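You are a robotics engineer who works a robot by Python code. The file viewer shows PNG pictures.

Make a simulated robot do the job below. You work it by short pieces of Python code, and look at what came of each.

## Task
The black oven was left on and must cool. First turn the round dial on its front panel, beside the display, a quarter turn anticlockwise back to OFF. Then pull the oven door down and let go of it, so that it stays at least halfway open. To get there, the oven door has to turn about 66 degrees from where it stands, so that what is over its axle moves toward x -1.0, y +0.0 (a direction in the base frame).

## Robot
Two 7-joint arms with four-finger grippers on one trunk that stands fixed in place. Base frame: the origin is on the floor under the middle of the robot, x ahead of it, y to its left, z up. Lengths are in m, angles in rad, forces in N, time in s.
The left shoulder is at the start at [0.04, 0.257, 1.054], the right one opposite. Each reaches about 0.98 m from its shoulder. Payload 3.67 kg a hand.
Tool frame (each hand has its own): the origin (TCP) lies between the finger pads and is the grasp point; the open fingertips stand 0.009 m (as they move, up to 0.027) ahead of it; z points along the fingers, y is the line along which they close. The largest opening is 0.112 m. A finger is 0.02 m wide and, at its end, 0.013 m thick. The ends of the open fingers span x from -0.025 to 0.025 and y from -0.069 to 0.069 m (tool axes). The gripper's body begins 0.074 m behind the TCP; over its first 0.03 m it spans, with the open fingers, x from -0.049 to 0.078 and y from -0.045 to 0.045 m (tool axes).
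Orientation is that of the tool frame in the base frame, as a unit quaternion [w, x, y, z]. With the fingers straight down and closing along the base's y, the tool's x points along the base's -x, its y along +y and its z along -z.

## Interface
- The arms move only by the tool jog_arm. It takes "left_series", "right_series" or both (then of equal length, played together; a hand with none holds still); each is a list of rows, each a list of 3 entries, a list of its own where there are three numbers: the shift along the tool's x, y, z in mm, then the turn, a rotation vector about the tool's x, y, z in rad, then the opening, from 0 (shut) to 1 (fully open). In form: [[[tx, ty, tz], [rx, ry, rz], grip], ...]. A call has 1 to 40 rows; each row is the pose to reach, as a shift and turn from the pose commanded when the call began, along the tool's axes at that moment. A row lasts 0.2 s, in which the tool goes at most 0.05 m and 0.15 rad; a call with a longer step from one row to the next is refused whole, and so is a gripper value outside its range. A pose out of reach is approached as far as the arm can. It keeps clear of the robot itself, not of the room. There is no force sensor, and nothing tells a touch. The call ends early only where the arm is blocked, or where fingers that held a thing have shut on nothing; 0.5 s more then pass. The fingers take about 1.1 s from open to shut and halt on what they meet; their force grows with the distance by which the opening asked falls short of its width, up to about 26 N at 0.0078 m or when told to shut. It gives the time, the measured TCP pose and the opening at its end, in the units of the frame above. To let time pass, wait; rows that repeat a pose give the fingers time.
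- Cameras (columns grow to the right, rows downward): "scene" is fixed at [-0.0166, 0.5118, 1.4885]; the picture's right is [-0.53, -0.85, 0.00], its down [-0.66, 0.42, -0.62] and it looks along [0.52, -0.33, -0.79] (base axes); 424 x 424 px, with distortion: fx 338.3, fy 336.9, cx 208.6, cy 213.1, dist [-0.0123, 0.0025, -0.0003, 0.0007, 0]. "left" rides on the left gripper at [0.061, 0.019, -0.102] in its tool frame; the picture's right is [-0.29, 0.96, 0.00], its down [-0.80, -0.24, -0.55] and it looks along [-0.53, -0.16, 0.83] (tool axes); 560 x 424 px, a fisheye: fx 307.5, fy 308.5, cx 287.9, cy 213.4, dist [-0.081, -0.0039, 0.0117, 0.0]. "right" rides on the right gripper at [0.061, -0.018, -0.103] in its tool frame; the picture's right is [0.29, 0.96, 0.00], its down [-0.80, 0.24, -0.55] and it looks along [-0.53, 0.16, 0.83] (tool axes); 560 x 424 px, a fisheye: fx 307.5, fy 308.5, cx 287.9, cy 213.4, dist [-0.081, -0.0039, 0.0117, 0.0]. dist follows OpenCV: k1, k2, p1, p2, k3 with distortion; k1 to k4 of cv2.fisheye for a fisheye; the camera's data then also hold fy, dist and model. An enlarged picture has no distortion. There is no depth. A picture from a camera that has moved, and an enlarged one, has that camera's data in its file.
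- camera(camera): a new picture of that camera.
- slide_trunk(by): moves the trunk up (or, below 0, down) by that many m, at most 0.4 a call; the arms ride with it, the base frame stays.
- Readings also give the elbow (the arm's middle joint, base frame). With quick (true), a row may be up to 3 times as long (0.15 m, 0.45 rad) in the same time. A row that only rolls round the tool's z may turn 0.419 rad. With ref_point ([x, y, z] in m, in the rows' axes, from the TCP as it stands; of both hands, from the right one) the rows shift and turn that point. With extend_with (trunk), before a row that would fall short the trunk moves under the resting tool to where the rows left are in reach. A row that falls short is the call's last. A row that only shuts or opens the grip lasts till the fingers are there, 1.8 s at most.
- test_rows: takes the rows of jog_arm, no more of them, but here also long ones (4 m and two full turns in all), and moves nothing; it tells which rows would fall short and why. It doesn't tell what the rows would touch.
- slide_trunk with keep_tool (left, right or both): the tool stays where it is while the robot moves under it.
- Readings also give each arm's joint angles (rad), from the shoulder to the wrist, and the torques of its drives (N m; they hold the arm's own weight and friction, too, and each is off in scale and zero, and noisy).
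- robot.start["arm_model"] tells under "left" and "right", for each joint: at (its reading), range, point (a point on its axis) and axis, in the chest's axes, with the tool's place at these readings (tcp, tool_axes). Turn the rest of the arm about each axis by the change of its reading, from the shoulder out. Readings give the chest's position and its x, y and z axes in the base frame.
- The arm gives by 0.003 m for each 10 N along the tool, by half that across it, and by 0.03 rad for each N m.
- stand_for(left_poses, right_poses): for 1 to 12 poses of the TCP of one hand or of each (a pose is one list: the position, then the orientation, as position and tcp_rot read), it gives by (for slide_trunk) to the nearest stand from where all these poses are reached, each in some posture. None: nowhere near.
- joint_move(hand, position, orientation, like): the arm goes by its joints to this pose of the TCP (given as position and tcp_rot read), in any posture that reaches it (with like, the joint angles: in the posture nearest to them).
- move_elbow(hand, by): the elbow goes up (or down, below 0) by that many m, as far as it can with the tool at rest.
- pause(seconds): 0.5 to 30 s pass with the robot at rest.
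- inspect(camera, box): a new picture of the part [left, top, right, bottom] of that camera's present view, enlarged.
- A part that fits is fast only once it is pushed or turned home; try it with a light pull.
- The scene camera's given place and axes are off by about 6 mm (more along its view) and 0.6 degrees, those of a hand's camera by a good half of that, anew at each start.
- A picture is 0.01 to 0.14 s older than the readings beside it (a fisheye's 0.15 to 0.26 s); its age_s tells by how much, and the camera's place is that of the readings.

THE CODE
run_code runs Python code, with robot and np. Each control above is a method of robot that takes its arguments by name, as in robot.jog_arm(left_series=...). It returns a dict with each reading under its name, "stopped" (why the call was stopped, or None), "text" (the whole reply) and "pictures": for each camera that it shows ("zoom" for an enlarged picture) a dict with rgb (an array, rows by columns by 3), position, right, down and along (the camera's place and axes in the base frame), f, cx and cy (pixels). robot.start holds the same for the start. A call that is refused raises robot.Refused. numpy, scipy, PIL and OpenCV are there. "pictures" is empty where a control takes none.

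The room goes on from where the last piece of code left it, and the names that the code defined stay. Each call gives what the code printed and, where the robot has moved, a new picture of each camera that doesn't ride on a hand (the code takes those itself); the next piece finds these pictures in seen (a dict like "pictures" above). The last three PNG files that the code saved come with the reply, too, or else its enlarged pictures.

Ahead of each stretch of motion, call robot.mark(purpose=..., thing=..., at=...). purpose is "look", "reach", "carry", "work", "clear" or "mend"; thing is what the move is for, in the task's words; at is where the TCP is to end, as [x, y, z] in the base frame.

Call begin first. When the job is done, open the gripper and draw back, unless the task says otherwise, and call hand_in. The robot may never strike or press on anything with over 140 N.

Request:
begin()

```text
The code runs in /workdir/runs/start0.
t: 0.0
left_position: [0.4018, 0.5763, 1.005]
left_tcp_rot: [-0.001, 0.0, 1.0, 0.0]
left_width: 0.1119
left_joint angles: [0.604, 1.913, -0.394, 1.831, 1.906, -1.717, 0.119]
left_joint torques: [7.43, 18.15, 14.3, -3.82, -0.12, 0.04, 0.07]
left_elbow: [0.0043, 0.5924, 1.157]
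right_position: [0.4655, -0.3641, 0.9197]
right_tcp_rot: [0.0, 0.0, 1.0, 0.0]
right_width: 0.112
right_joint angles: [-0.443, 1.93, 0.541, 2.056, 1.888, -1.48, 0.644]
right_joint torques: [15.47, 11.18, 13.1, -4.78, -0.15, 0.14, -0.1]
right_elbow: [0.1251, -0.5802, 1.1679]
trunk travel left (down, up): [-0.174, 0.34]
chest position: [0.0024, 0.0005, 1.0534]
chest axes: [[1.0, 0.0, -0.003], [0.0, 1.0, -0.0006], [0.003, 0.0006, 1.0]]
at 0 s; pictures: scene
```

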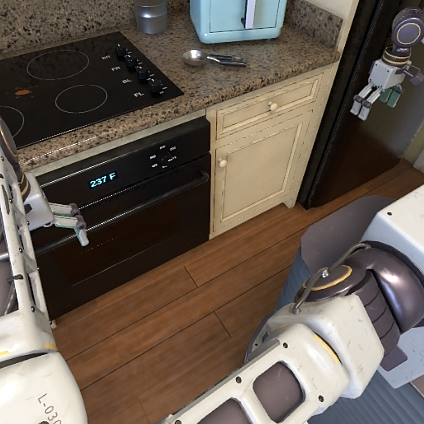

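```python
from PIL import Image
print(robot.start.keys())
print(robot.start['arm_model'])
def sv(p,name,s=1):
    im=Image.fromarray(np.asarray(p['rgb']).astype(np.uint8))
    if s!=1: im=im.resize((int(im.width*s),int(im.height*s)),Image.LANCZOS)
    im.save(name)
sc=robot.camera(camera='scene')['pictures']['scene']
print({k:v for k,v in sc.items() if k!='rgb'})
sv(sc,'scene.png',2.3)
z=robot.inspect(camera='scene',box=[130,125,200,195])['pictures']['zoom']
print({k:v for k,v in z.items() if k!='rgb'}, z['rgb'].shape)
sv(z,'z.png',2)
l=robot.camera(camera='left')['pictures']['left']
print({k:v for k,v in l.items() if k!='rgb'})
sv(l,'l.png',1.7)
```

```text
dict_keys(['stopped', 'text', 't', 'left_position', 'left_tcp_rot', 'left_width', 'left_joint angles', 'left_joint torques', 'left_elbow', 'right_position', 'right_tcp_rot', 'right_width', 'right_joint angles', 'right_joint torques', 'right_elbow', 'trunk travel left (down, up)', 'chest position', 'chest axes', 'pictures', 'arm_model'])
{'left': {'at': [0.60406, 1.91271, -0.39375, 1.83033, 1.9052, -1.7181, 0.11868], 'range': [[-1.15192, 2.96706], [-0.40143, 2.56563], [-2.56563, 2.56563], [0.03491, 2.51327], [-2.86234, 2.86234], [-2.00713, 2.00713], [-3.00197, 3.00197]], 'point': [[0.0369, 0.1805, 0.0011], [0.0369, 0.2559, 0.0012], [0.0167, 0.3553, 0.0303], [0.0009, 0.5912, 0.1056], [0.1284, 0.6066, 0.1355], [0.395, 0.5747, 0.1766], [0.3953, 0.5747, 0.1216]], 'axis': [[0.0, -1.0, -0.0006], [0.8214, -0.0003, 0.5704], [0.1912, -0.942, -0.2759], [0.1812, 0.3101, -0.9333], [-0.9814, 0.1176, -0.1515], [-0.1187, -0.9929, -0.0013], [-0.0049, -0.0008, 1.0]], 'slides': [False, False, False, False, False, False, False], 'tcp': [0.3961, 0.5749, -0.0448], 'tool_axes': [[-1.0, 0.0004, -0.0049], [0.0004, 1.0, 0.0008], [0.0049, 0.0008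, -1.0]]}, 'right': {'at': [-0.44401, 1.93016, 0.5414, 2.05617, 1.88827, -1.48074, 0.64368], 'range': [[-1.15192, 2.96706], [-0.40143, 2.56563], [-2.56563, 2.56563], [0.03491, 2.51327], [-2.86234, 2.86234], [-2.00713, 2.00713], [-3.00197, 3.00197]], 'point': [[0.0369, -0.1817, 0.0009], [0.0369, -0.2571, 0.0009], [0.0527, -0.3559, 0.0344], [0.1214, -0.5804, 0.1147], [0.2424, -0.5281, 0.1139], [0.4591, -0.3659, 0.0906], [0.4594, -0.3659, 0.0356]], 'axis': [[0.0, -1.0, -0.0006], [-0.9043, -0.0002, 0.4269], [0.1501, -0.9363, 0.3175], [-0.1236, 0.3008, 0.9456], [0.7976, 0.5971, -0.0857], [0.5995, -0.8004, 0.0028], [0.0051, 0.0004, -1.0]], 'slides': [False, False, False, False, False, False, False], 'tcp': [0.4603, -0.3658, -0.1309], 'tool_axes': [[-1.0, 0.0008, -0.0051], [0.0008, 1.0, 0.0004], [0.0051, 0.0004, -1.0]]}}
{'position': array([-0.0166,  0.5118,  1.4885]), 'right': array([-0.5322, -0.8466,  0.    ]), 'down': array([-0.6647,  0.4178, -0.6193]), 'along': array([ 0.5243, -0.3296, -0.7851]), 'f': 338.3, 'cx': 208.6, 'cy': 213.1, 'fy': 336.9, 'dist': array([-0.0123,  0.0025, -0.0003,  0.0007,  0.    ]), 'model': 'radial', 'age_s': 0.067}
{'position': array([-0.0166,  0.5118,  1.4885]), 'right': array([-0.5322, -0.8466,  0.    ]), 'down': array([-0.6647,  0.4178, -0.6193]), 'along': array([ 0.5243, -0.3296, -0.7851]), 'f': 2036.5, 'cx': 475.1, 'cy': 533.1, 'age_s': 0.067} (424, 424, 3)
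{'position': array([0.3409, 0.5951, 1.1062]), 'right': array([ 2.890e-01,  9.573e-01, -9.000e-04]), 'down': array([ 0.7979, -0.2404,  0.5529]), 'along': array([ 0.5291, -0.1605, -0.8333]), 'f': 307.5, 'cx': 287.9, 'cy': 213.4, 'fy': 308.5, 'dist': array([-0.081 , -0.0039,  0.0117,  0.    ]), 'model': 'fisheye', 'age_s': 0.202}
at 0 s; pictures: scene.png, z.png, l.png
```

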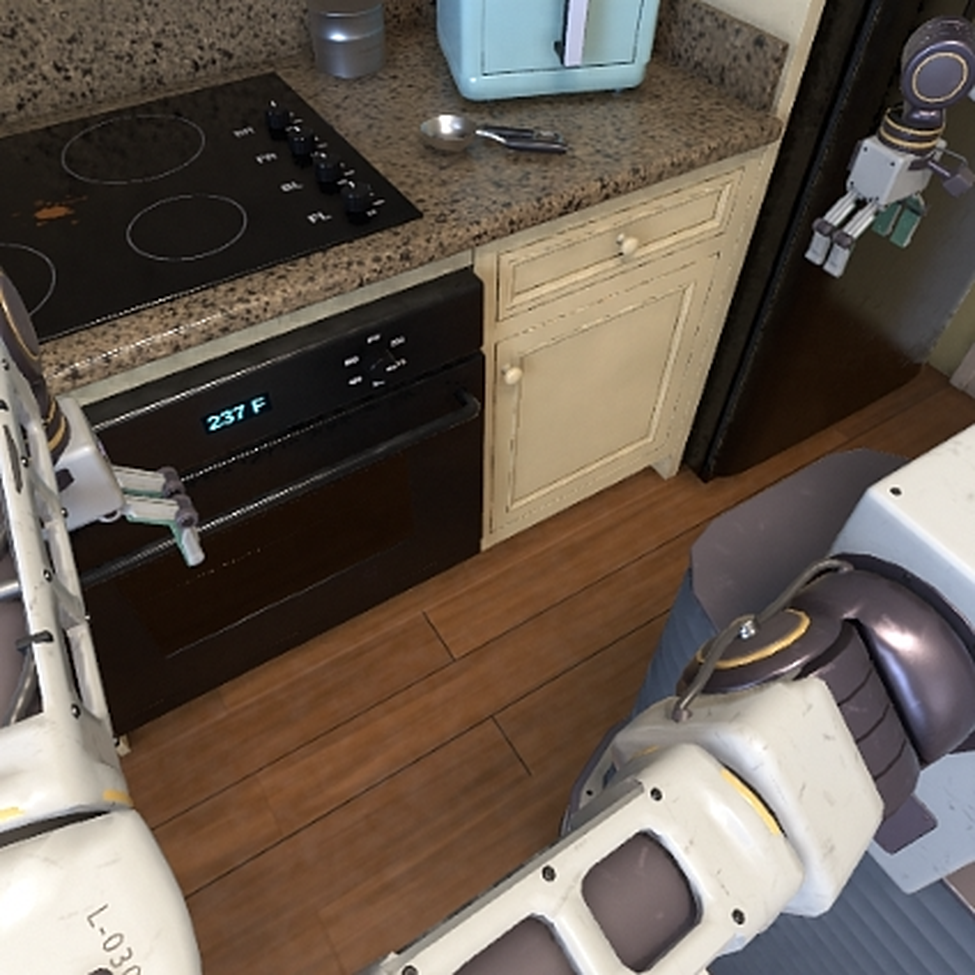

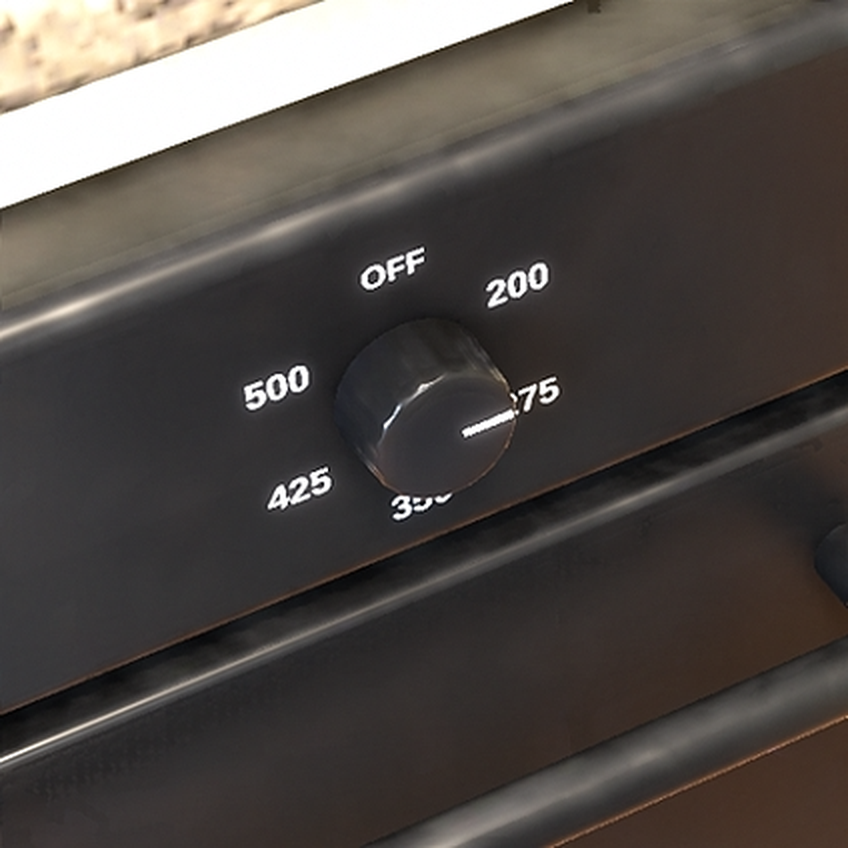

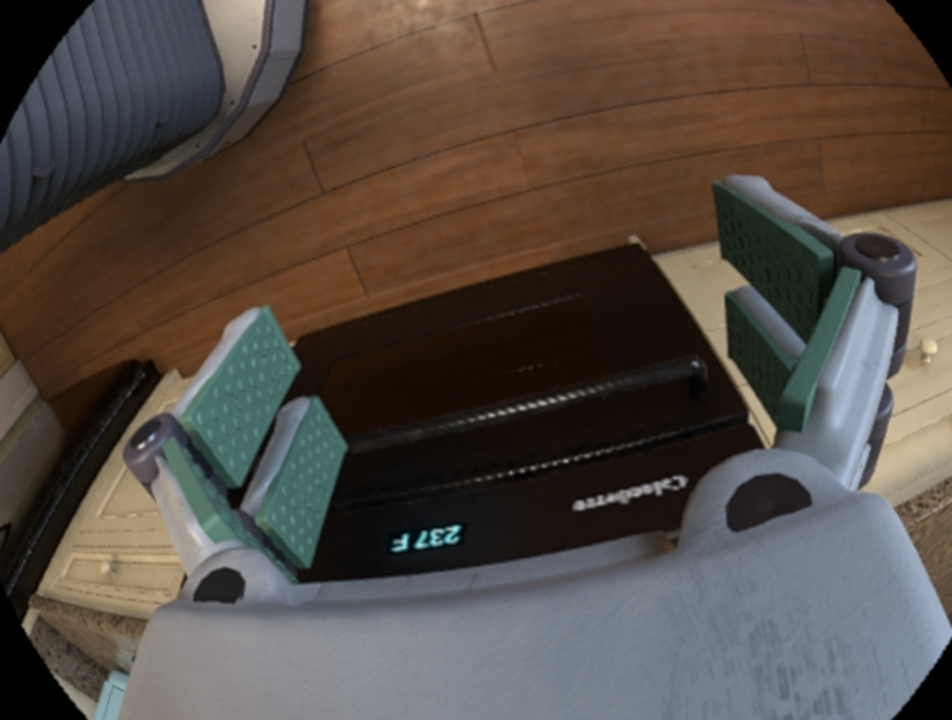

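```python
import cv2
from scipy.spatial.transform import Rotation as Rot
def ray(p,u,v):
    fx=p['f']; fy=p.get('fy',fx); K=np.array([[fx,0,p['cx']],[0,fy,p['cy']],[0,0,1.]])
    pt=np.array([[[u,v]]],float)
    m=p.get('model')
    if m=='fisheye': x,y=cv2.fisheye.undistortPoints(pt,K,np.array(p['dist'],float))[0,0]
    elif m=='radial': x,y=cv2.undistortPoints(pt,K,np.array(p['dist'],float))[0,0]
    else: x,y=(u-p['cx'])/fx,(v-p['cy'])/fy
    d=x*np.array(p['right'])+y*np.array(p['down'])+np.array(p['along'])
    return np.array(p['position'],float),d/np.linalg.norm(d)
def proj(p,X):
    X=np.atleast_2d(np.array(X,float))-np.array(p['position'])
    c=np.stack([X@p['right'],X@p['down'],X@p['along']],1)
    fx=p['f']; fy=p.get('fy',fx); K=np.array([[fx,0,p['cx']],[0,fy,p['cy']],[0,0,1.]])
    m=p.get('model')
    if m=='fisheye': return cv2.fisheye.projectPoints(c[:,None,:],np.zeros(3),np.zeros(3),K,np.array(p['dist'],float))[0][:,0]
    return cv2.projectPoints(c,np.zeros(3),np.zeros(3),K,np.array(p['dist'],float) if m=='radial' else None)[0][:,0]
def tri(*rs):
    A=np.zeros((3,3));b=np.zeros(3)
    for o,d in rs:
        M=np.eye(3)-np.outer(d,d);A+=M;b+=M@o
    X=np.linalg.solve(A,b)
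    return X,[float(np.linalg.norm(np.cross(X-o,d))) for o,d in rs]
def onpl(r,ax,val):
    o,d=r; return o+d*(val-o[ax])/d[ax]
def svg(p,name,s=2,g=0.6):
    im=(255*(np.asarray(p['rgb'])/255.)**g).astype(np.uint8)
    Image.fromarray(im).resize((int(im.shape[1]*s),int(im.shape[0]*s)),Image.LANCZOS).save(name)
np.set_printoptions(precision=4,suppress=True)
zdial=z
r=robot.camera(camera='right')['pictures']['right']
svg(r,'r.png',1.7)
zs=robot.inspect(camera='scene',box=[70,145,140,215])['pictures']['zoom']; svg(zs,'zs.png',2,0.8)
zl=robot.inspect(camera='left',box=[200,250,300,350])['pictures']['zoom']; svg(zl,'zl.png',2,0.8)
print({k:v for k,v in zl.items() if k!='rgb'}, zl['rgb'].shape)
```

```text
{'position': array([0.3409, 0.5951, 1.1062]), 'right': array([ 0.289 ,  0.9573, -0.0009]), 'down': array([ 0.7979, -0.2404,  0.5529]), 'along': array([ 0.5291, -0.1605, -0.8333]), 'f': 1458.6, 'cx': 485.2, 'cy': -174.5, 'age_s': 0.202} (560, 560, 3)
at 0 s; pictures: r.png, zs.png, zl.png
```

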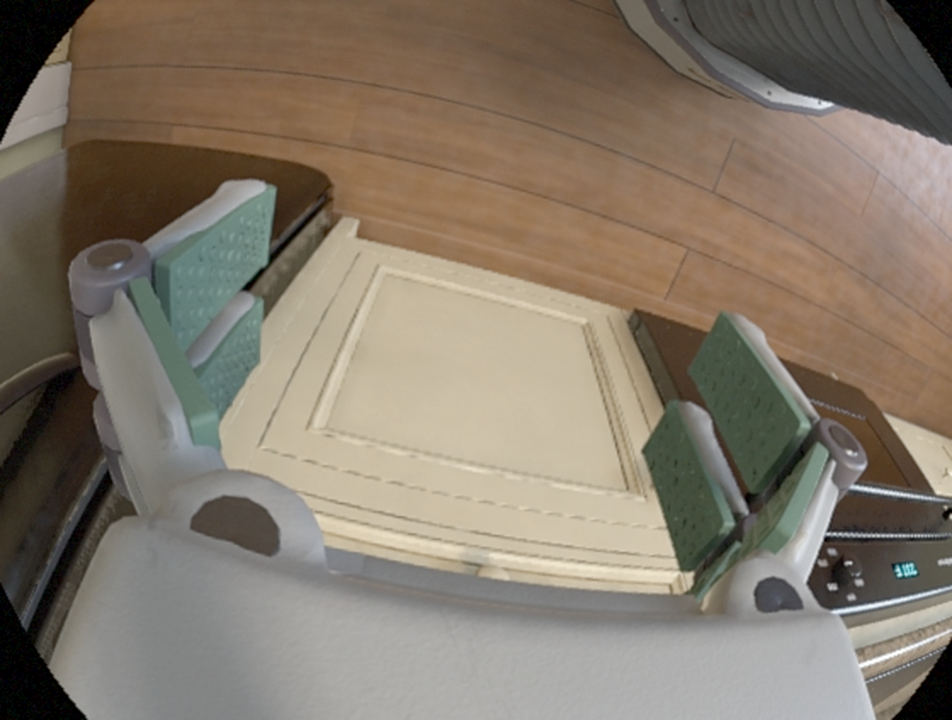

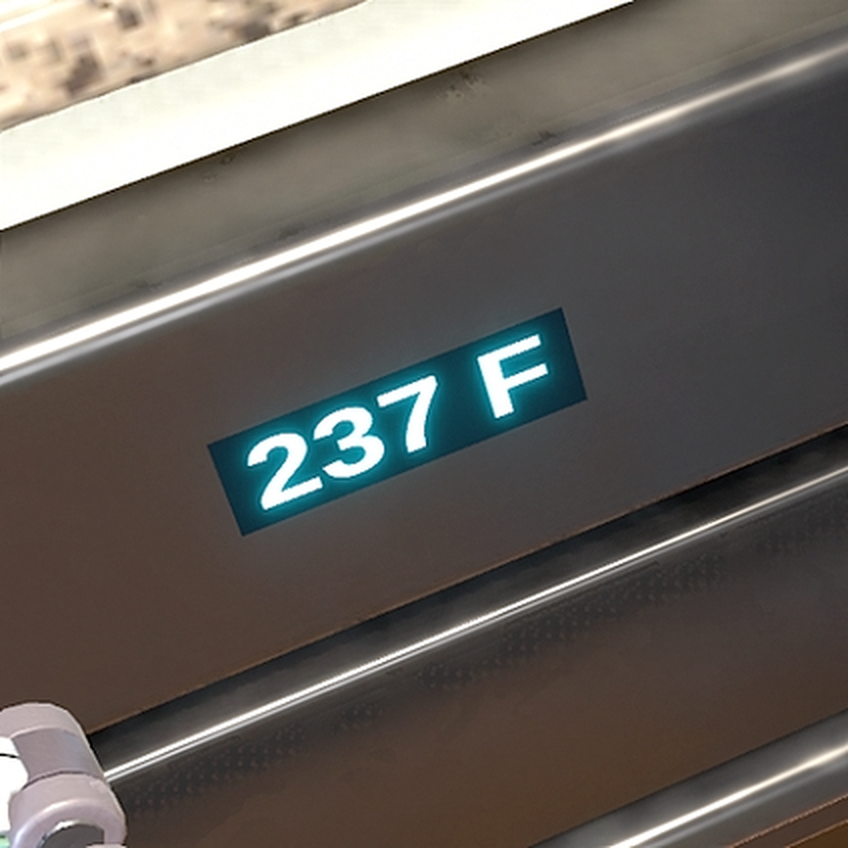

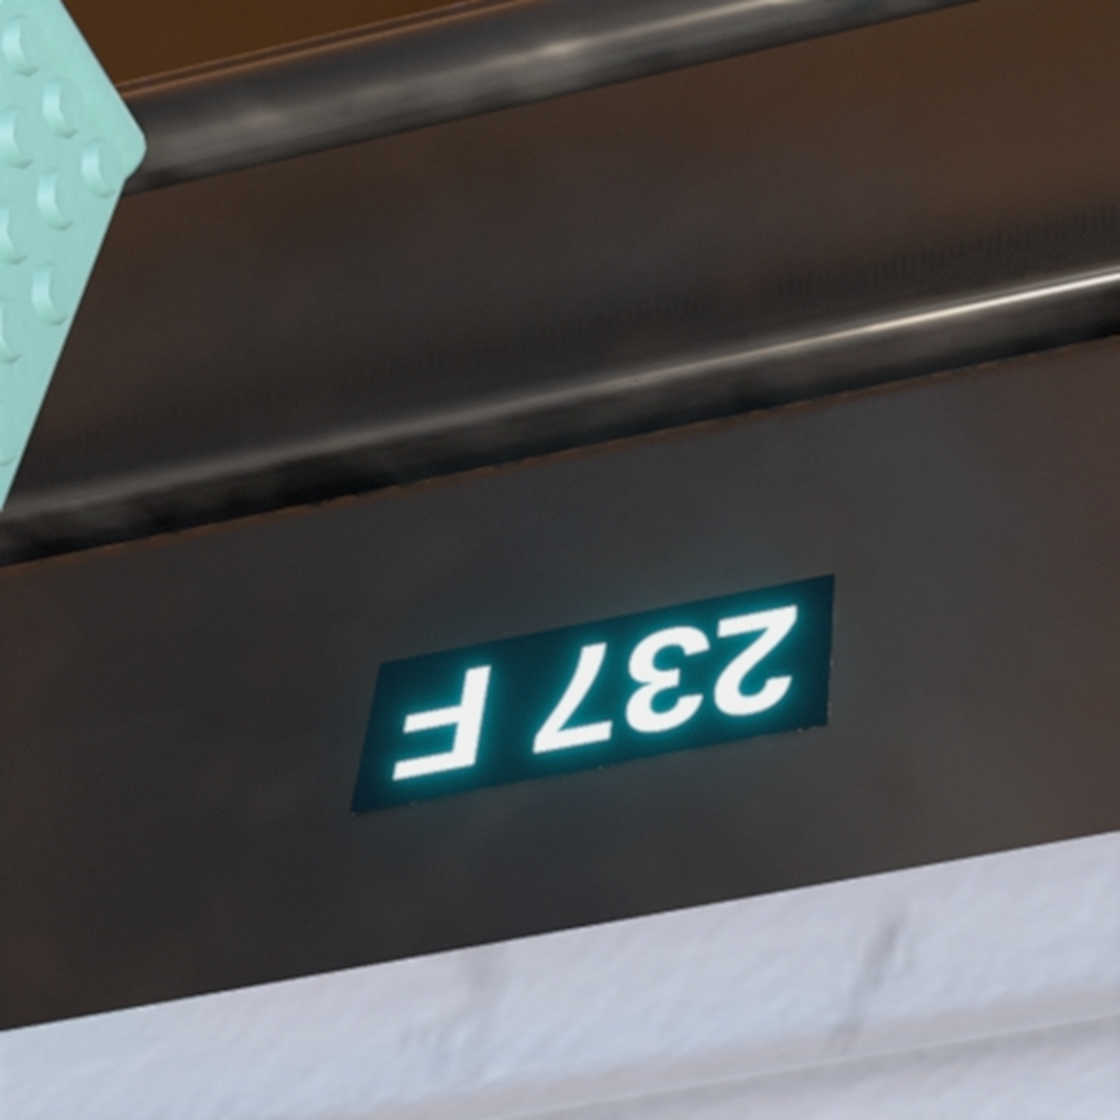

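```python
zr=robot.inspect(camera='right',box=[475,300,550,375])['pictures']['zoom']; svg(zr,'zr.png',2,0.8)
print({k:v for k,v in zr.items() if k!='rgb'}, zr['rgb'].shape)
zl2=robot.inspect(camera='left',box=[340,130,460,270])['pictures']['zoom']; svg(zl2,'zl2.png',2,0.6)
print({k:v for k,v in zl2.items() if k!='rgb'}, zl2['rgb'].shape)
zs2=robot.inspect(camera='scene',box=[130,140,240,250])['pictures']['zoom']; svg(zs2,'zs2.png',2,0.6)
```

```text
{'position': array([ 0.4041, -0.3839,  1.023 ]), 'right': array([-0.2865,  0.958 , -0.0016]), 'down': array([0.798 , 0.2396, 0.5529]), 'along': array([ 0.5301,  0.1571, -0.8332]), 'f': 641.6, 'cx': -488.2, 'cy': -154.7, 'age_s': 0.209} (560, 560, 3)
{'position': array([0.3409, 0.5951, 1.1062]), 'right': array([ 0.289 ,  0.9573, -0.0009]), 'down': array([ 0.7979, -0.2404,  0.5529]), 'along': array([ 0.5291, -0.1605, -0.8333]), 'f': 1033.2, 'cx': -157.5, 'cy': 336.3, 'age_s': 0.202} (560, 560, 3)
at 0 s; pictures: zr.png, zl2.png, zs2.png
```

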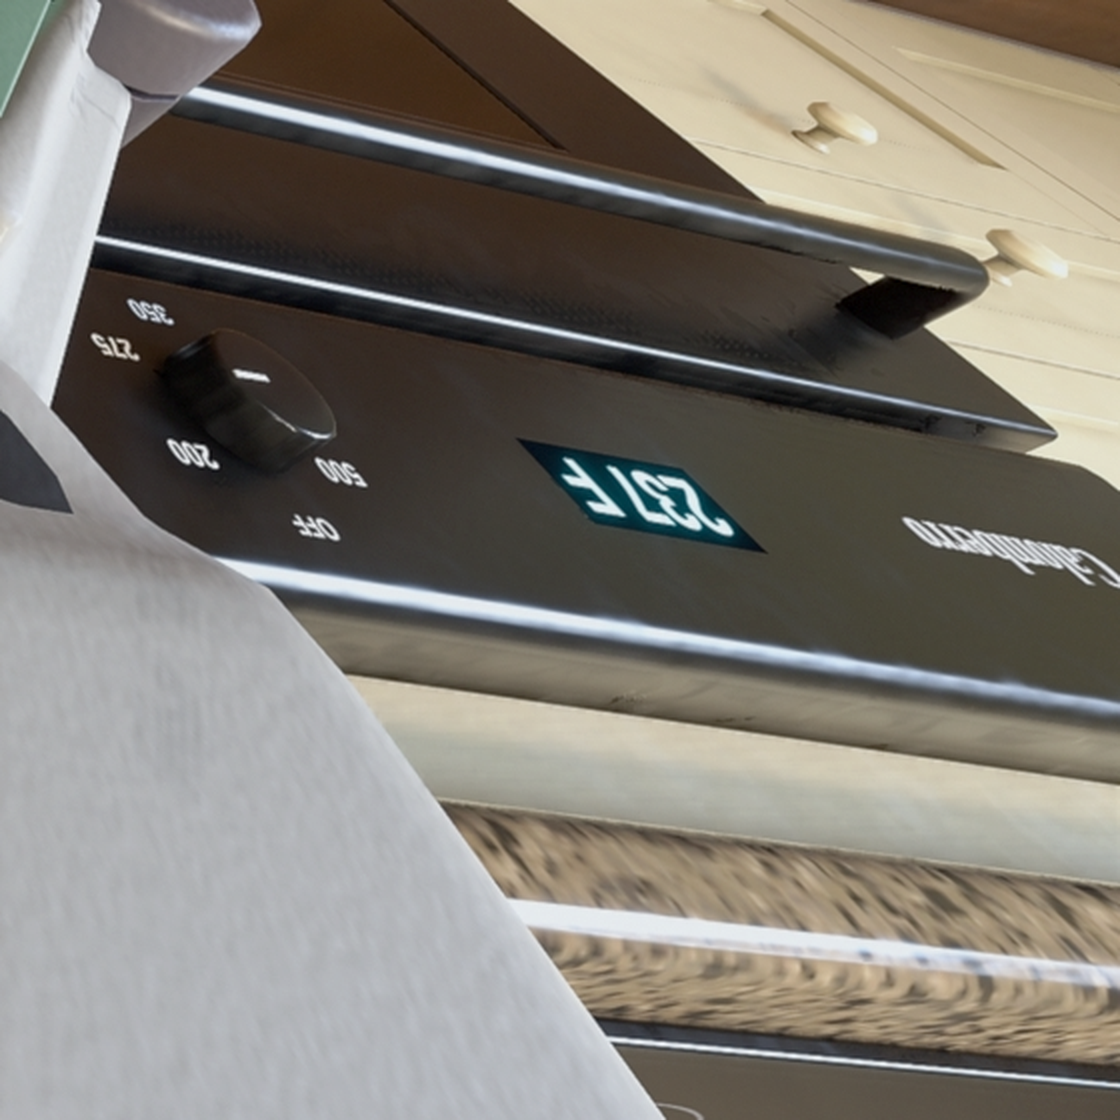

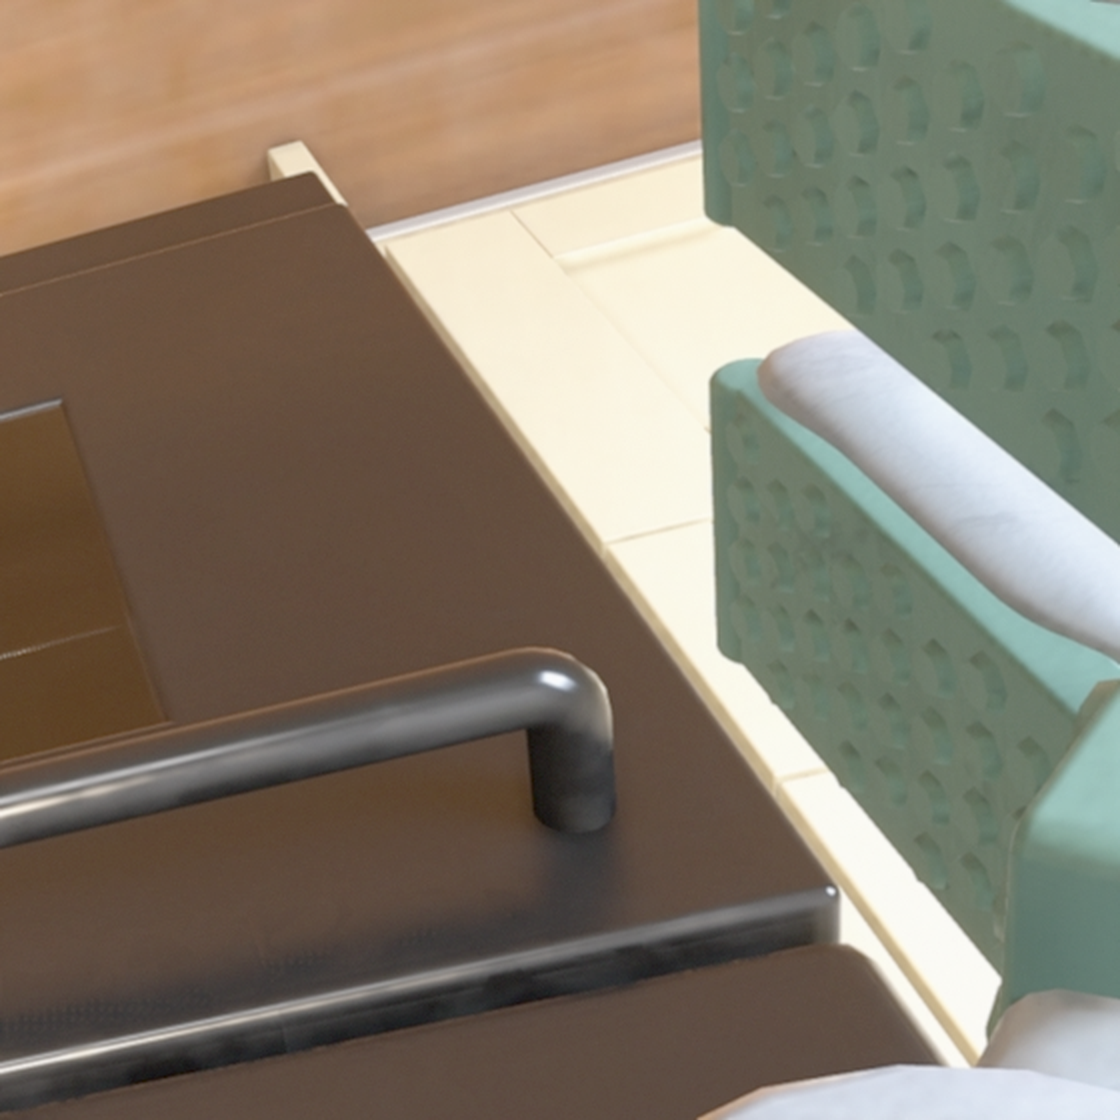

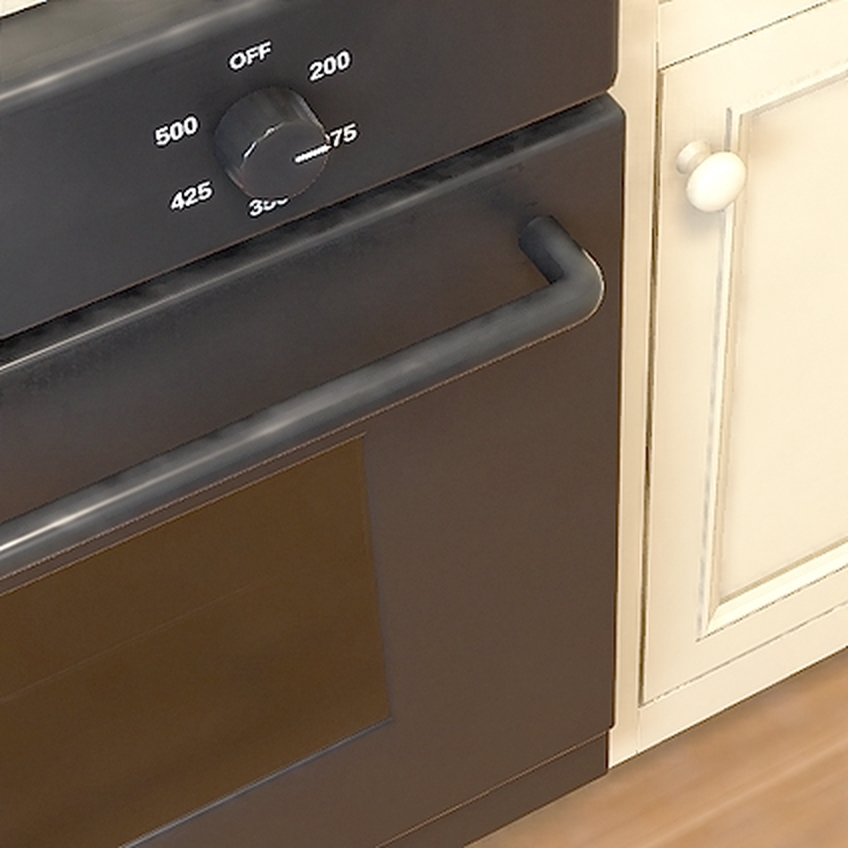

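```python
def R2(p,u,v,s=2): return ray(p,(u+.5)/s-.5,(v+.5)/s-.5)
# display corners: TL, TR, BR, BL
S=[(207,445),(562,308),(587,399),(243,536)]
L=[(827,725),(351,813),(381,663),(834,574)]
Rr=[(767,553),(594,522),(517,438),(682,469)]
for a,b,c in zip(S,L,Rr):
    print(tri(R2(zs,*a),R2(zl,*b),R2(zr,*c)), tri(R2(zl,*b),R2(zr,*c)),tri(R2(zs,*a),R2(zr,*c)))
print('labels')
for n,a,c in [('OFF',(393,269),(317,527)),('200',(518,284),(192,454)),('500',(277,387),(341,472)),('mark in',(464,434),(269,379)),('mark out',(513,414),(235,373))]:
    print(n,tri(R2(zdial,*a),R2(zr,*c)))
print('door TL',tri(R2(zl2,836,889),R2(zr,1056,433)))
print('handle elbow',tri(R2(zl2,568,690),R2(zr,962,275)))
print('handle foot',tri(R2(zl2,574,808),R2(zr,866,318)))
```

```text
(array([0.7485, 0.447 , 0.7833]), [0.007740402439326345, 0.004712794965270173, 0.0032877337624610107]) (array([0.7509, 0.4448, 0.786 ]), [0.0006092514261724681, 0.000609251426172438]) (array([0.7487, 0.4492, 0.7805]), [0.005297439599166985, 0.0052974395991671214])
(array([0.7482, 0.357 , 0.7829]), [0.00824609338550928, 0.004596745878420561, 0.003871714575670792]) (array([0.7509, 0.355 , 0.7857]), [0.00033988411241132817, 0.0003398841124113617]) (array([0.7482, 0.3586, 0.7801]), [0.00591956437422647, 0.005919564374226396])
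(array([0.748 , 0.3574, 0.7514]), [0.008325404313386197, 0.004590560019712457, 0.003979095510119969]) (array([0.7506, 0.3552, 0.7543]), [0.00019417402482906296, 0.00019417402482895766]) (array([0.748 , 0.3593, 0.7485]), [0.005981296934402145, 0.005981296934402396])
(array([0.7484, 0.4472, 0.7514]), [0.007883132553911413, 0.004687271503422994, 0.0034642419219158053]) (array([0.7507, 0.4448, 0.7542]), [0.000416751073713969, 0.0004167510737136844]) (array([0.7485, 0.4496, 0.7486]), [0.005438161088934176, 0.005438161088934441])
labels
OFF (array([0.7481, 0.2023, 0.8003]), [0.007149107607599113, 0.007149107607599111])
200 (array([0.7488, 0.1677, 0.7794]), [0.007634540319939637, 0.007634540319939855])
500 (array([0.7484, 0.2386, 0.7769]), [0.006950637105302049, 0.006950637105302168])
mark in (array([0.7249, 0.1988, 0.7598]), [0.007318355490753646, 0.007318355490753628])
mark out (array([0.7254, 0.184 , 0.7594]), [0.007487680276829067, 0.007487680276828915])
door TL (array([0.7505, 0.7796, 0.6929]), [0.0016358793287139563, 0.001635879328713806])
handle elbow (array([0.7058, 0.7321, 0.6438]), [0.0020815708504387524, 0.0020815708504388253])
handle foot (array([0.7495, 0.7319, 0.6416]), [0.0016985827800907083, 0.001698582780090512])
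at 0 s; pictures: none, as the robot has not moved
```

```python
X0=0.751
for n,c in [('OFF',(317,527)),('200',(192,454)),('500',(341,472)),('275',(115,347)),('350',(150,311))]:
    print(n,onpl(R2(zr,*c),0,X0))
for n,a in [('OFF',(393,269)),('200',(518,284)),('500',(277,387)),('425',(299,489)),('350',(423,500))]:
    print('s',n,onpl(R2(zdial,*a),0,X0))
for a in S: print('s disp',onpl(R2(zs,*a),0,X0))
for x in (0.731,0.728,0.725):
    print(x,[onpl(R2(zr,*c),0,x) for c in [(269,379),(235,373),(275,385),(215,330),(335,436)]])
print('door bottom L',onpl(R2(zl2,345,204),0,X0),'trim bottom',onpl(R2(zl2,313,172),0,X0), 'foot',onpl(R2(zl2,300,141),2,0))
print('door bottom R',onpl(R2(zs2,612,728),0,X0),'top R',onpl(R2(zs2,622,110),0,X0), 'handle foot R',onpl(R2(zs2,540,236),0,X0))
print('handle dia',onpl(R2(zl2,534,810),0,0.745),onpl(R2(zl2,615,805),0,0.745))
for u,v in [(0,772),(0,846),(400,678),(400,754)]: print(onpl(R2(zl2,u,v),0,0.705))
print(robot.start['text'])
```

```text
OFF [0.751  0.1987 0.8067]
200 [0.751  0.1625 0.787 ]
500 [0.751  0.2343 0.7834]
275 [0.751  0.1626 0.7473]
350 [0.751  0.1976 0.7266]
s OFF [0.751  0.1999 0.788 ]
s 200 [0.751  0.1652 0.7669]
s 500 [0.751  0.2366 0.7649]
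s 425 [0.751  0.2354 0.728 ]
s 350 [0.751  0.2006 0.7061]
s disp [0.751  0.4491 0.7711]
s disp [0.751  0.3577 0.7694]
s disp [0.751  0.3582 0.7373]
s disp [0.751  0.4494 0.7386]
0.731 [array([0.731 , 0.2002, 0.7642]), array([0.731 , 0.1843, 0.7644]), array([0.731 , 0.2009, 0.7663]), array([0.731 , 0.192 , 0.7466]), array([0.731 , 0.2109, 0.7832])]
0.728 [array([0.728 , 0.1949, 0.7665]), array([0.728 , 0.179 , 0.7668]), array([0.728 , 0.1955, 0.7687]), array([0.728 , 0.1867, 0.7491]), array([0.728 , 0.2054, 0.7854])]
0.725 [array([0.725 , 0.1895, 0.7689]), array([0.725 , 0.1738, 0.7692]), array([0.725 , 0.1901, 0.771 ]), array([0.725 , 0.1815, 0.7516]), array([0.725 , 0.2   , 0.7876])]
door bottom L [0.751  0.7811 0.2127] trim bottom [0.751  0.7777 0.1689] foot [0.8051 0.806  0.    ]
door bottom R [0.751  0.0247 0.1727] top R [0.751  0.0203 0.6733] handle foot R [0.751  0.0662 0.6159]
handle dia [0.745  0.7201 0.6465] [0.745  0.7401 0.6518]
[0.705  0.5794 0.6255]
[0.705  0.5752 0.6583]
[0.705  0.6932 0.6259]
[0.705  0.6839 0.6584]
t: 0.0
left_position: [0.4018, 0.5763, 1.005]
left_tcp_rot: [-0.001, 0.0, 1.0, 0.0]
left_width: 0.1119
left_joint angles: [0.604, 1.913, -0.394, 1.831, 1.906, -1.717, 0.119]
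left_joint torques: [7.43, 18.15, 14.3, -3.82, -0.12, 0.04, 0.07]
left_elbow: [0.0043, 0.5924, 1.157]
right_position: [0.4655, -0.3641, 0.9197]
right_tcp_rot: [0.0, 0.0, 1.0, 0.0]
right_width: 0.112
right_joint angles: [-0.443, 1.93, 0.541, 2.056, 1.888, -1.48, 0.644]
right_joint torques: [15.47, 11.18, 13.1, -4.78, -0.15, 0.14, -0.1]
right_elbow: [0.1251, -0.5802, 1.1679]
trunk travel left (down, up): [-0.174, 0.34]
chest position: [0.0024, 0.0005, 1.0534]
chest axes: [[1.0, 0.0, -0.003], [0.0, 1.0, -0.0006], [0.003, 0.0006, 1.0]]
at 0 s; pictures: none, as the robot has not moved
```

```python
from scipy.spatial.transform import Slerp
def q2R(q): return Rot.from_quat([q[1],q[2],q[3],q[0]])
def R2q(R): x,y,z,w=R.as_quat(); return [w,x,y,z]
def axes(x,z):
    x=np.array(x,float);z=np.array(z,float);return Rot.from_matrix(np.stack([x,np.cross(z,x),z],1))
def rows_from(p0,R0,poses):
    return [[(R0.inv().apply(np.array(p)-p0)*1000).tolist(),(R0.inv()*R).as_rotvec().tolist(),float(g)] for p,R,g in poses]
def pose(p,R): return [float(a) for a in list(p)+R2q(R)]
Rd0=axes([0,0,-1],[1,0,0]); Rd1=axes([0,-1,0],[1,0,0])
pd=np.array([0.720,0.199,0.766])
H=np.array([0.77,0,0.215])
def Ry(d): return Rot.from_rotvec([0,np.radians(d),0])
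def doorpose(th,y,phi,bar=(0.705,0.642),H=H):
    b=np.array([bar[0],y,bar[1]]); 
    return H+Ry(-th).apply(b-H), Ry(phi-th)*Rd1
print(robot.stand_for(left_poses=[pose(pd,Rd0),pose(pd,Rd1)])['text'])
for y in (0.42,0.5,0.58):
  for phi in (50,60):
    ps=[doorpose(t,y,phi) for t in (0,25,50,70)]
    print(y,phi,ps[-1][0],robot.stand_for(left_poses=[pose(pd,Rd0),pose(pd,Rd1)]+[pose(*a) for a in ps])['text'])
p0=np.array(robot.start['left_position']);R0=q2R(robot.start['left_tcp_rot'])
ps=[(pd-[0.1,0,0],Rd0,0.6),(pd,Rd0,0.6),(pd,Rd1,0.6),(pd-[0.08,0,0],Rd1,0.6)]+[(*doorpose(t,0.52,55),0.5) for t in (0,10,20,30,40,50,60,70)]
print(robot.test_rows(left_series=rows_from(p0,R0,ps))['text'])
zb=robot.inspect(camera='left',box=[20,0,200,150])['pictures']['zoom']; svg(zb,'zb.png',1.5,0.8)
zb2=robot.inspect(camera='scene',box=[230,170,424,380])['pictures']['zoom']; svg(zb2,'zb2.png',2,0.8)
zb3=robot.inspect(camera='right',box=[340,0,540,110])['pictures']['zoom']; svg(zb3,'zb3.png',1.5,0.8)
```

```text
by: 0.0
0.42 50 [0.3465 0.42   0.3   ] by: None
0.42 60 [0.3465 0.42   0.3   ] by: -0.1
0.5 50 [0.3465 0.5    0.3   ] by: None
0.5 60 [0.3465 0.5    0.3   ] by: None
0.58 50 [0.3465 0.58   0.3   ] by: None
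0.58 60 [0.3465 0.58   0.3   ] by: None
left hand would fall short: row 12 (row 12: the arm is stretched; short by 0.076 m and 0.192 rad; the last pose is in reach with the trunk moved by -0.15 m; with extend_with the robot looks for a place from which the rows are in reach)
at 0 s; pictures: scene, zb.png, zb2.png, zb3.png
```

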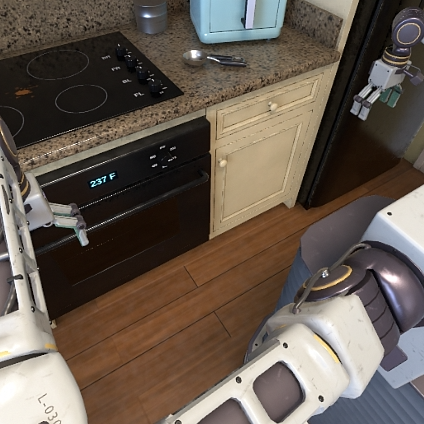

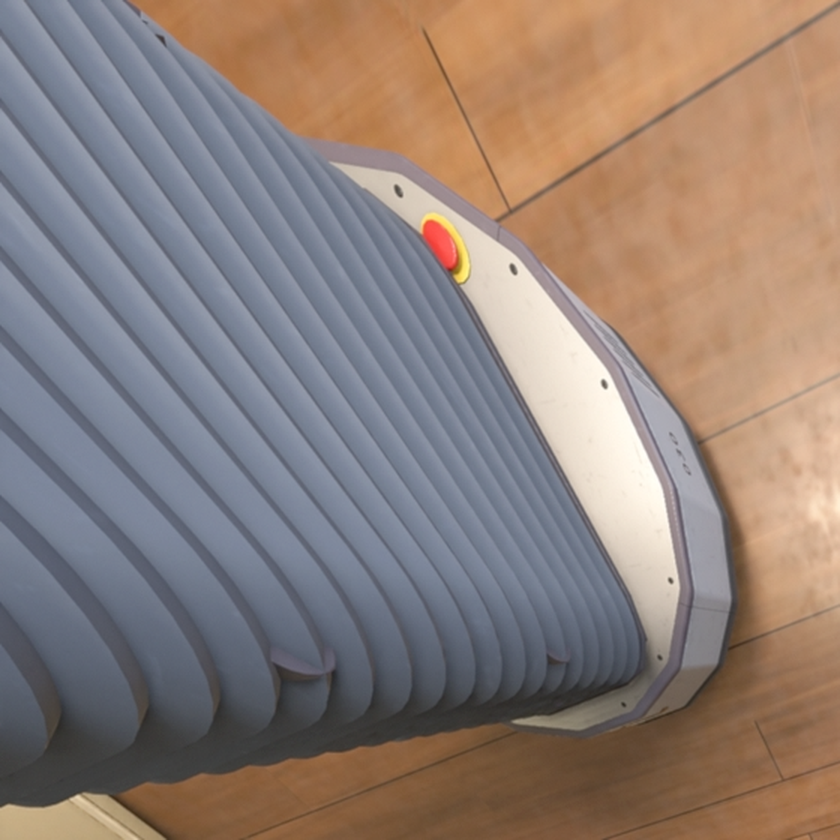

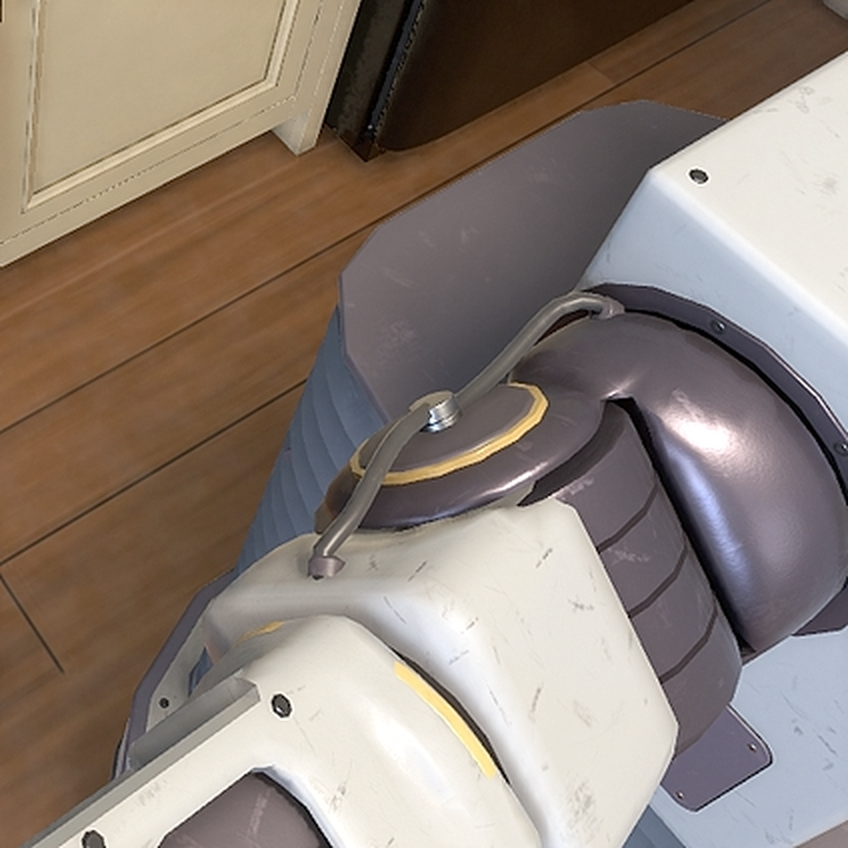

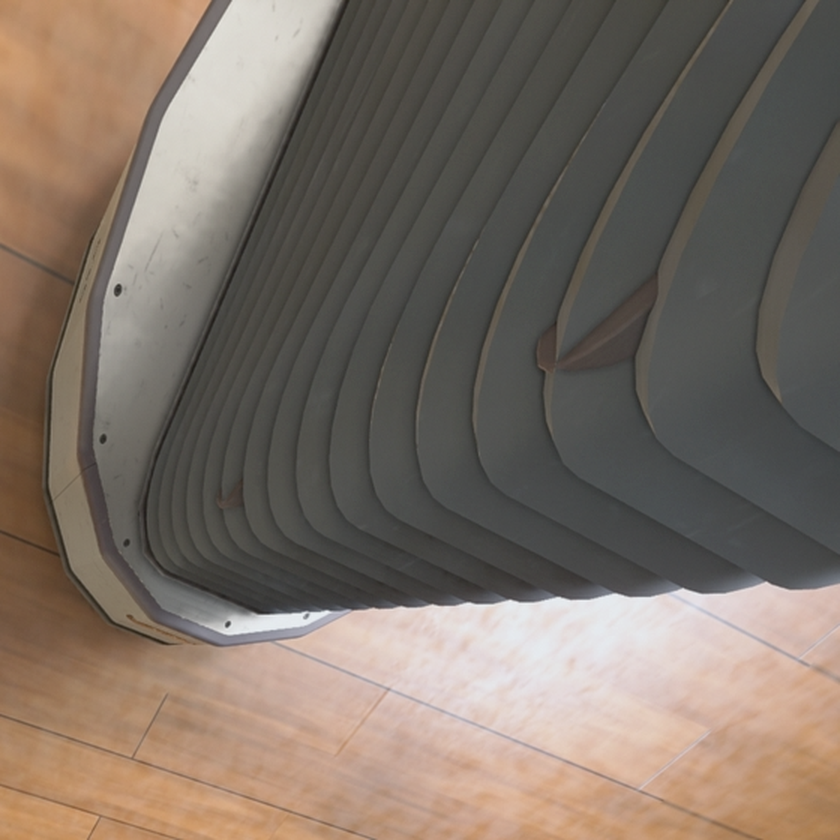

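```python
for uv in [(735,600),(722,668),(690,705),(700,440),(610,325)]: print('base floor',onpl(R2(zb,*uv,1.5),2,0.03))
print('screw',tri(R2(zb,624,705,1.5),R2(zb3,306,616,1.5)))
for uv in [(690,600),(680,670),(640,722),(580,737),(520,727),(643,660)]: print('base top',onpl(R2(zb,*uv,1.5),2,0.25))
am=robot.start['arm_model']['left']
at=np.array(am['at']);rng=np.array(am['range']);P=np.array(am['point']);A=np.array(am['axis'])
def fk(q):
    R=np.eye(3);t=np.zeros(3);pts=[]
    for i in range(7):
        pts.append(R@P[i]+t)
        Ri=Rot.from_rotvec(A[i]/np.linalg.norm(A[i])*(q[i]-at[i])).as_matrix()
        t=t+R@(P[i]-Ri@P[i]);R=R@Ri
    return R@np.array(am['tcp'])+t,R@np.array(am['tool_axes']).T,np.array(pts)
for e in (0.035,0.2,0.4,0.6,0.8,1.0):
    q=at.copy();q[3]=e;pt=fk(q)[2];print(e,np.linalg.norm(pt[5]-pt[1]))
sh=np.array([0.04,0.257,1.054-0.17])
for y in (0.40,0.45,0.5,0.55):
  for phi in (50,60,70):
    p,R=doorpose(70,y,phi); w=p-R.apply([0,0,0.221]); w2=p-R.apply([0,0,0.221+0.08])
    print(y,phi,w,np.linalg.norm(w-sh).round(3),np.linalg.norm(w2-sh).round(3),robot.stand_for(left_poses=[pose(p,R),pose(p-R.apply([0,0,0.08]),R)])['text'])
```

```text
base floor [0.1566 0.2407 0.03  ]
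base floor [0.2496 0.1539 0.03  ]
base floor [0.2903 0.0485 0.03  ]
base floor [-0.0508  0.2984  0.03  ]
base floor [-0.1964  0.2353  0.03  ]
screw (array([0.2575, 0.0964, 0.3288]), [0.016661623231564924, 0.016661623231564875])
base top [0.174  0.2458 0.25  ]
base top [0.2504 0.1748 0.25  ]
base top [0.2983 0.0591 0.25  ]
base top [ 0.2878 -0.0611  0.25  ]
base top [ 0.243  -0.1523  0.25  ]
base top [0.2203 0.1244 0.25  ]
0.035 0.7520300602616661
0.2 0.7537306276812421
0.4 0.7489472565090466
0.6 0.7367115684150661
0.8 0.717147395536895
1.0 0.6904529695809197
0.4 50 [0.1388 0.4    0.2244] 0.682 0.702 by: None
0.4 60 [0.1289 0.4    0.2616] 0.645 0.652 by: None
0.4 70 [0.1255 0.4    0.3   ] 0.607 0.601 by: -0.1
0.45 50 [0.1388 0.45   0.2244] 0.694 0.714 by: None
0.45 60 [0.1289 0.45   0.2616] 0.658 0.665 by: None
0.45 70 [0.1255 0.45   0.3   ] 0.621 0.615 by: -0.1
0.5 50 [0.1388 0.5    0.2244] 0.71 0.729 by: None
0.5 60 [0.1289 0.5    0.2616] 0.674 0.681 by: None
0.5 70 [0.1255 0.5    0.3   ] 0.638 0.633 by: -0.1
0.55 50 [0.1388 0.55   0.2244] 0.729 0.747 by: None
0.55 60 [0.1289 0.55   0.2616] 0.694 0.701 by: None
0.55 70 [0.1255 0.55   0.3   ] 0.659 0.653 by: None
at 0 s; pictures: scene
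```

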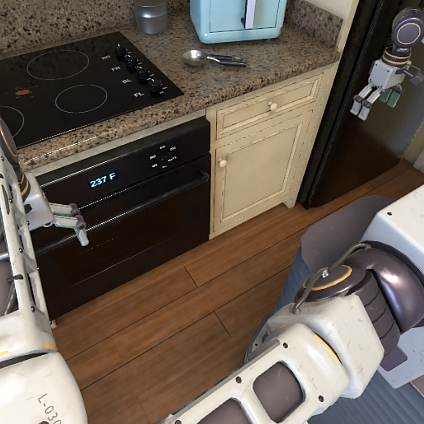

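```python
st=robot.start
def cur(): return np.array(st['left_position']),q2R(st['left_tcp_rot'])
def ease(n):
    # trapezoid speed profile
    v=np.minimum(np.minimum(np.arange(1,n+1),np.arange(n,0,-1)),3).astype(float)
    return np.cumsum(v)/v.sum()
def sample(f,dp=0.035,dr=0.12):
    for n in range(2,41):
        ps=[f(0)]+[f(s) for s in ease(n)]
        if all(np.linalg.norm(b[0]-a[0])<=dp and (a[1].inv()*b[1]).magnitude()<=dr for a,b in zip(ps,ps[1:])): return ps[1:]
    raise ValueError('too long')
def line(p0,R0,g0,p1,R1,g1):
    rv=(R0.inv()*R1).as_rotvec()
    return lambda s:(p0+(np.array(p1)-p0)*s,R0*Rot.from_rotvec(rv*s),g0+(g1-g0)*s)
def show():
    print('stopped',st['stopped'])
    for k in ['t','left_position','left_tcp_rot','left_width','left_joint angles','left_joint torques','left_elbow','chest position','trunk travel left (down, up)']: print(k,st.get(k))
def go(ps,frm=None,**k):
    global st
    p0,R0=frm or cur()
    st=robot.jog_arm(left_series=rows_from(p0,R0,ps),**k); show()
robot.mark(purpose='reach',thing='round dial on the oven',at=[0.72,0.199,0.766])
st=robot.slide_trunk(by=-0.16); show()
p0,R0=cur()
ps=sample(line(p0,R0,1.0,[0.655,0.199,0.766],Rd0,0.55))
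t=robot.test_rows(left_series=rows_from(p0,R0,ps))['text'];print(t)
if 'fall short' not in t:
    go(ps)
    l1=robot.camera(camera='left')['pictures']['left']; svg(l1,'l1.png',2,0.7)
```

```text
stopped None
t 2.5
left_position [0.403, 0.5762, 0.8447]
left_tcp_rot [-0.001, 0.0, 1.0, -0.001]
left_width 0.1119
left_joint angles [0.607, 1.909, -0.396, 1.829, 1.902, -1.721, 0.119]
left_joint torques [7.23, 17.66, 14.2, -3.61, -0.22, 0.13, 0.13]
left_elbow [0.0044, 0.5908, 0.9967]
chest position [0.0031, 0.0002, 0.8946]
trunk travel left (down, up) [-0.014, 0.5]
every row is in reach
stopped None
t 6.9
left_position [0.6525, 0.1996, 0.7659]
left_tcp_rot [0.706, -0.001, 0.708, 0.001]
left_width 0.0612
left_joint angles [0.517, 0.848, -0.761, 2.162, -0.412, -0.99, 1.274]
left_joint torques [15.71, 7.08, 12.58, 7.11, -1.65, 0.47, 0.09]
left_elbow [0.1817, 0.5055, 0.6894]
chest position [0.0036, -0.0004, 0.894]
trunk travel left (down, up) [-0.014, 0.5]
at 7 s; pictures: scene, l1.png
```

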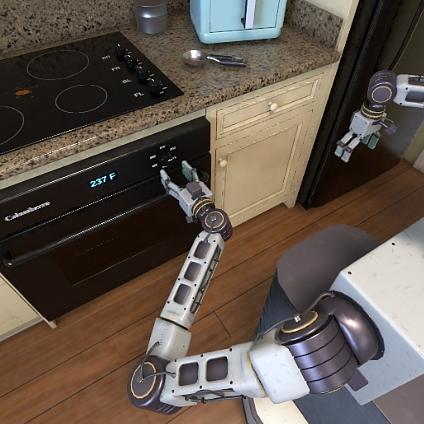

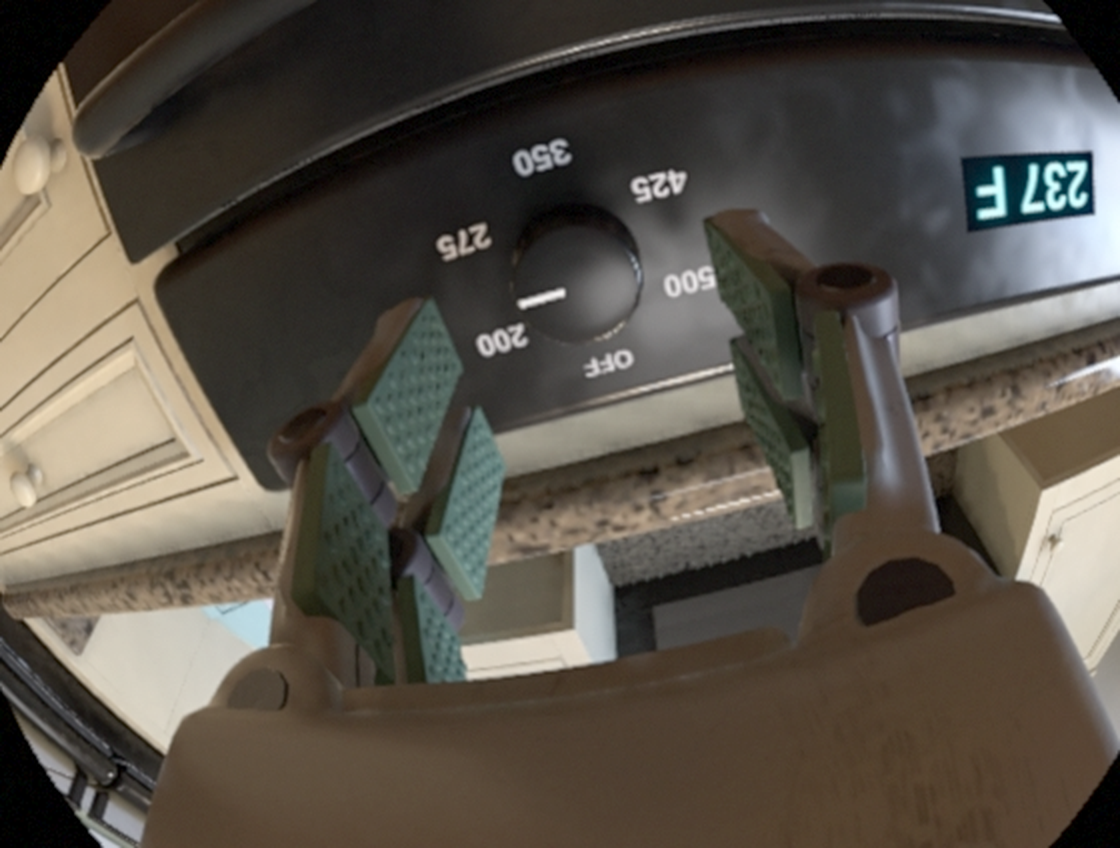

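```python
z1=robot.inspect(camera='left',box=[210,55,370,215])['pictures']['zoom']; svg(z1,'z1.png',2,0.7)
z1d=robot.inspect(camera='left',box=[470,60,555,130])['pictures']['zoom']; svg(z1d,'z1d.png',2,0.7)
z1s=robot.inspect(camera='scene',box=[135,135,225,225])['pictures']['zoom']; svg(z1s,'z1s.png',2,0.7)
print({k:v for k,v in z1.items() if k!='rgb'})
```

```text
{'position': array([0.5505, 0.2166, 0.7058]), 'right': array([-0.0036,  0.9578,  0.2875]), 'down': array([-0.5515, -0.2417,  0.7983]), 'along': array([ 0.8341, -0.1558,  0.529 ]), 'f': 919.8, 'cx': 271.8, 'cy': 553.9, 'age_s': 0.21}
at 7 s; pictures: z1.png, z1d.png, z1s.png
```

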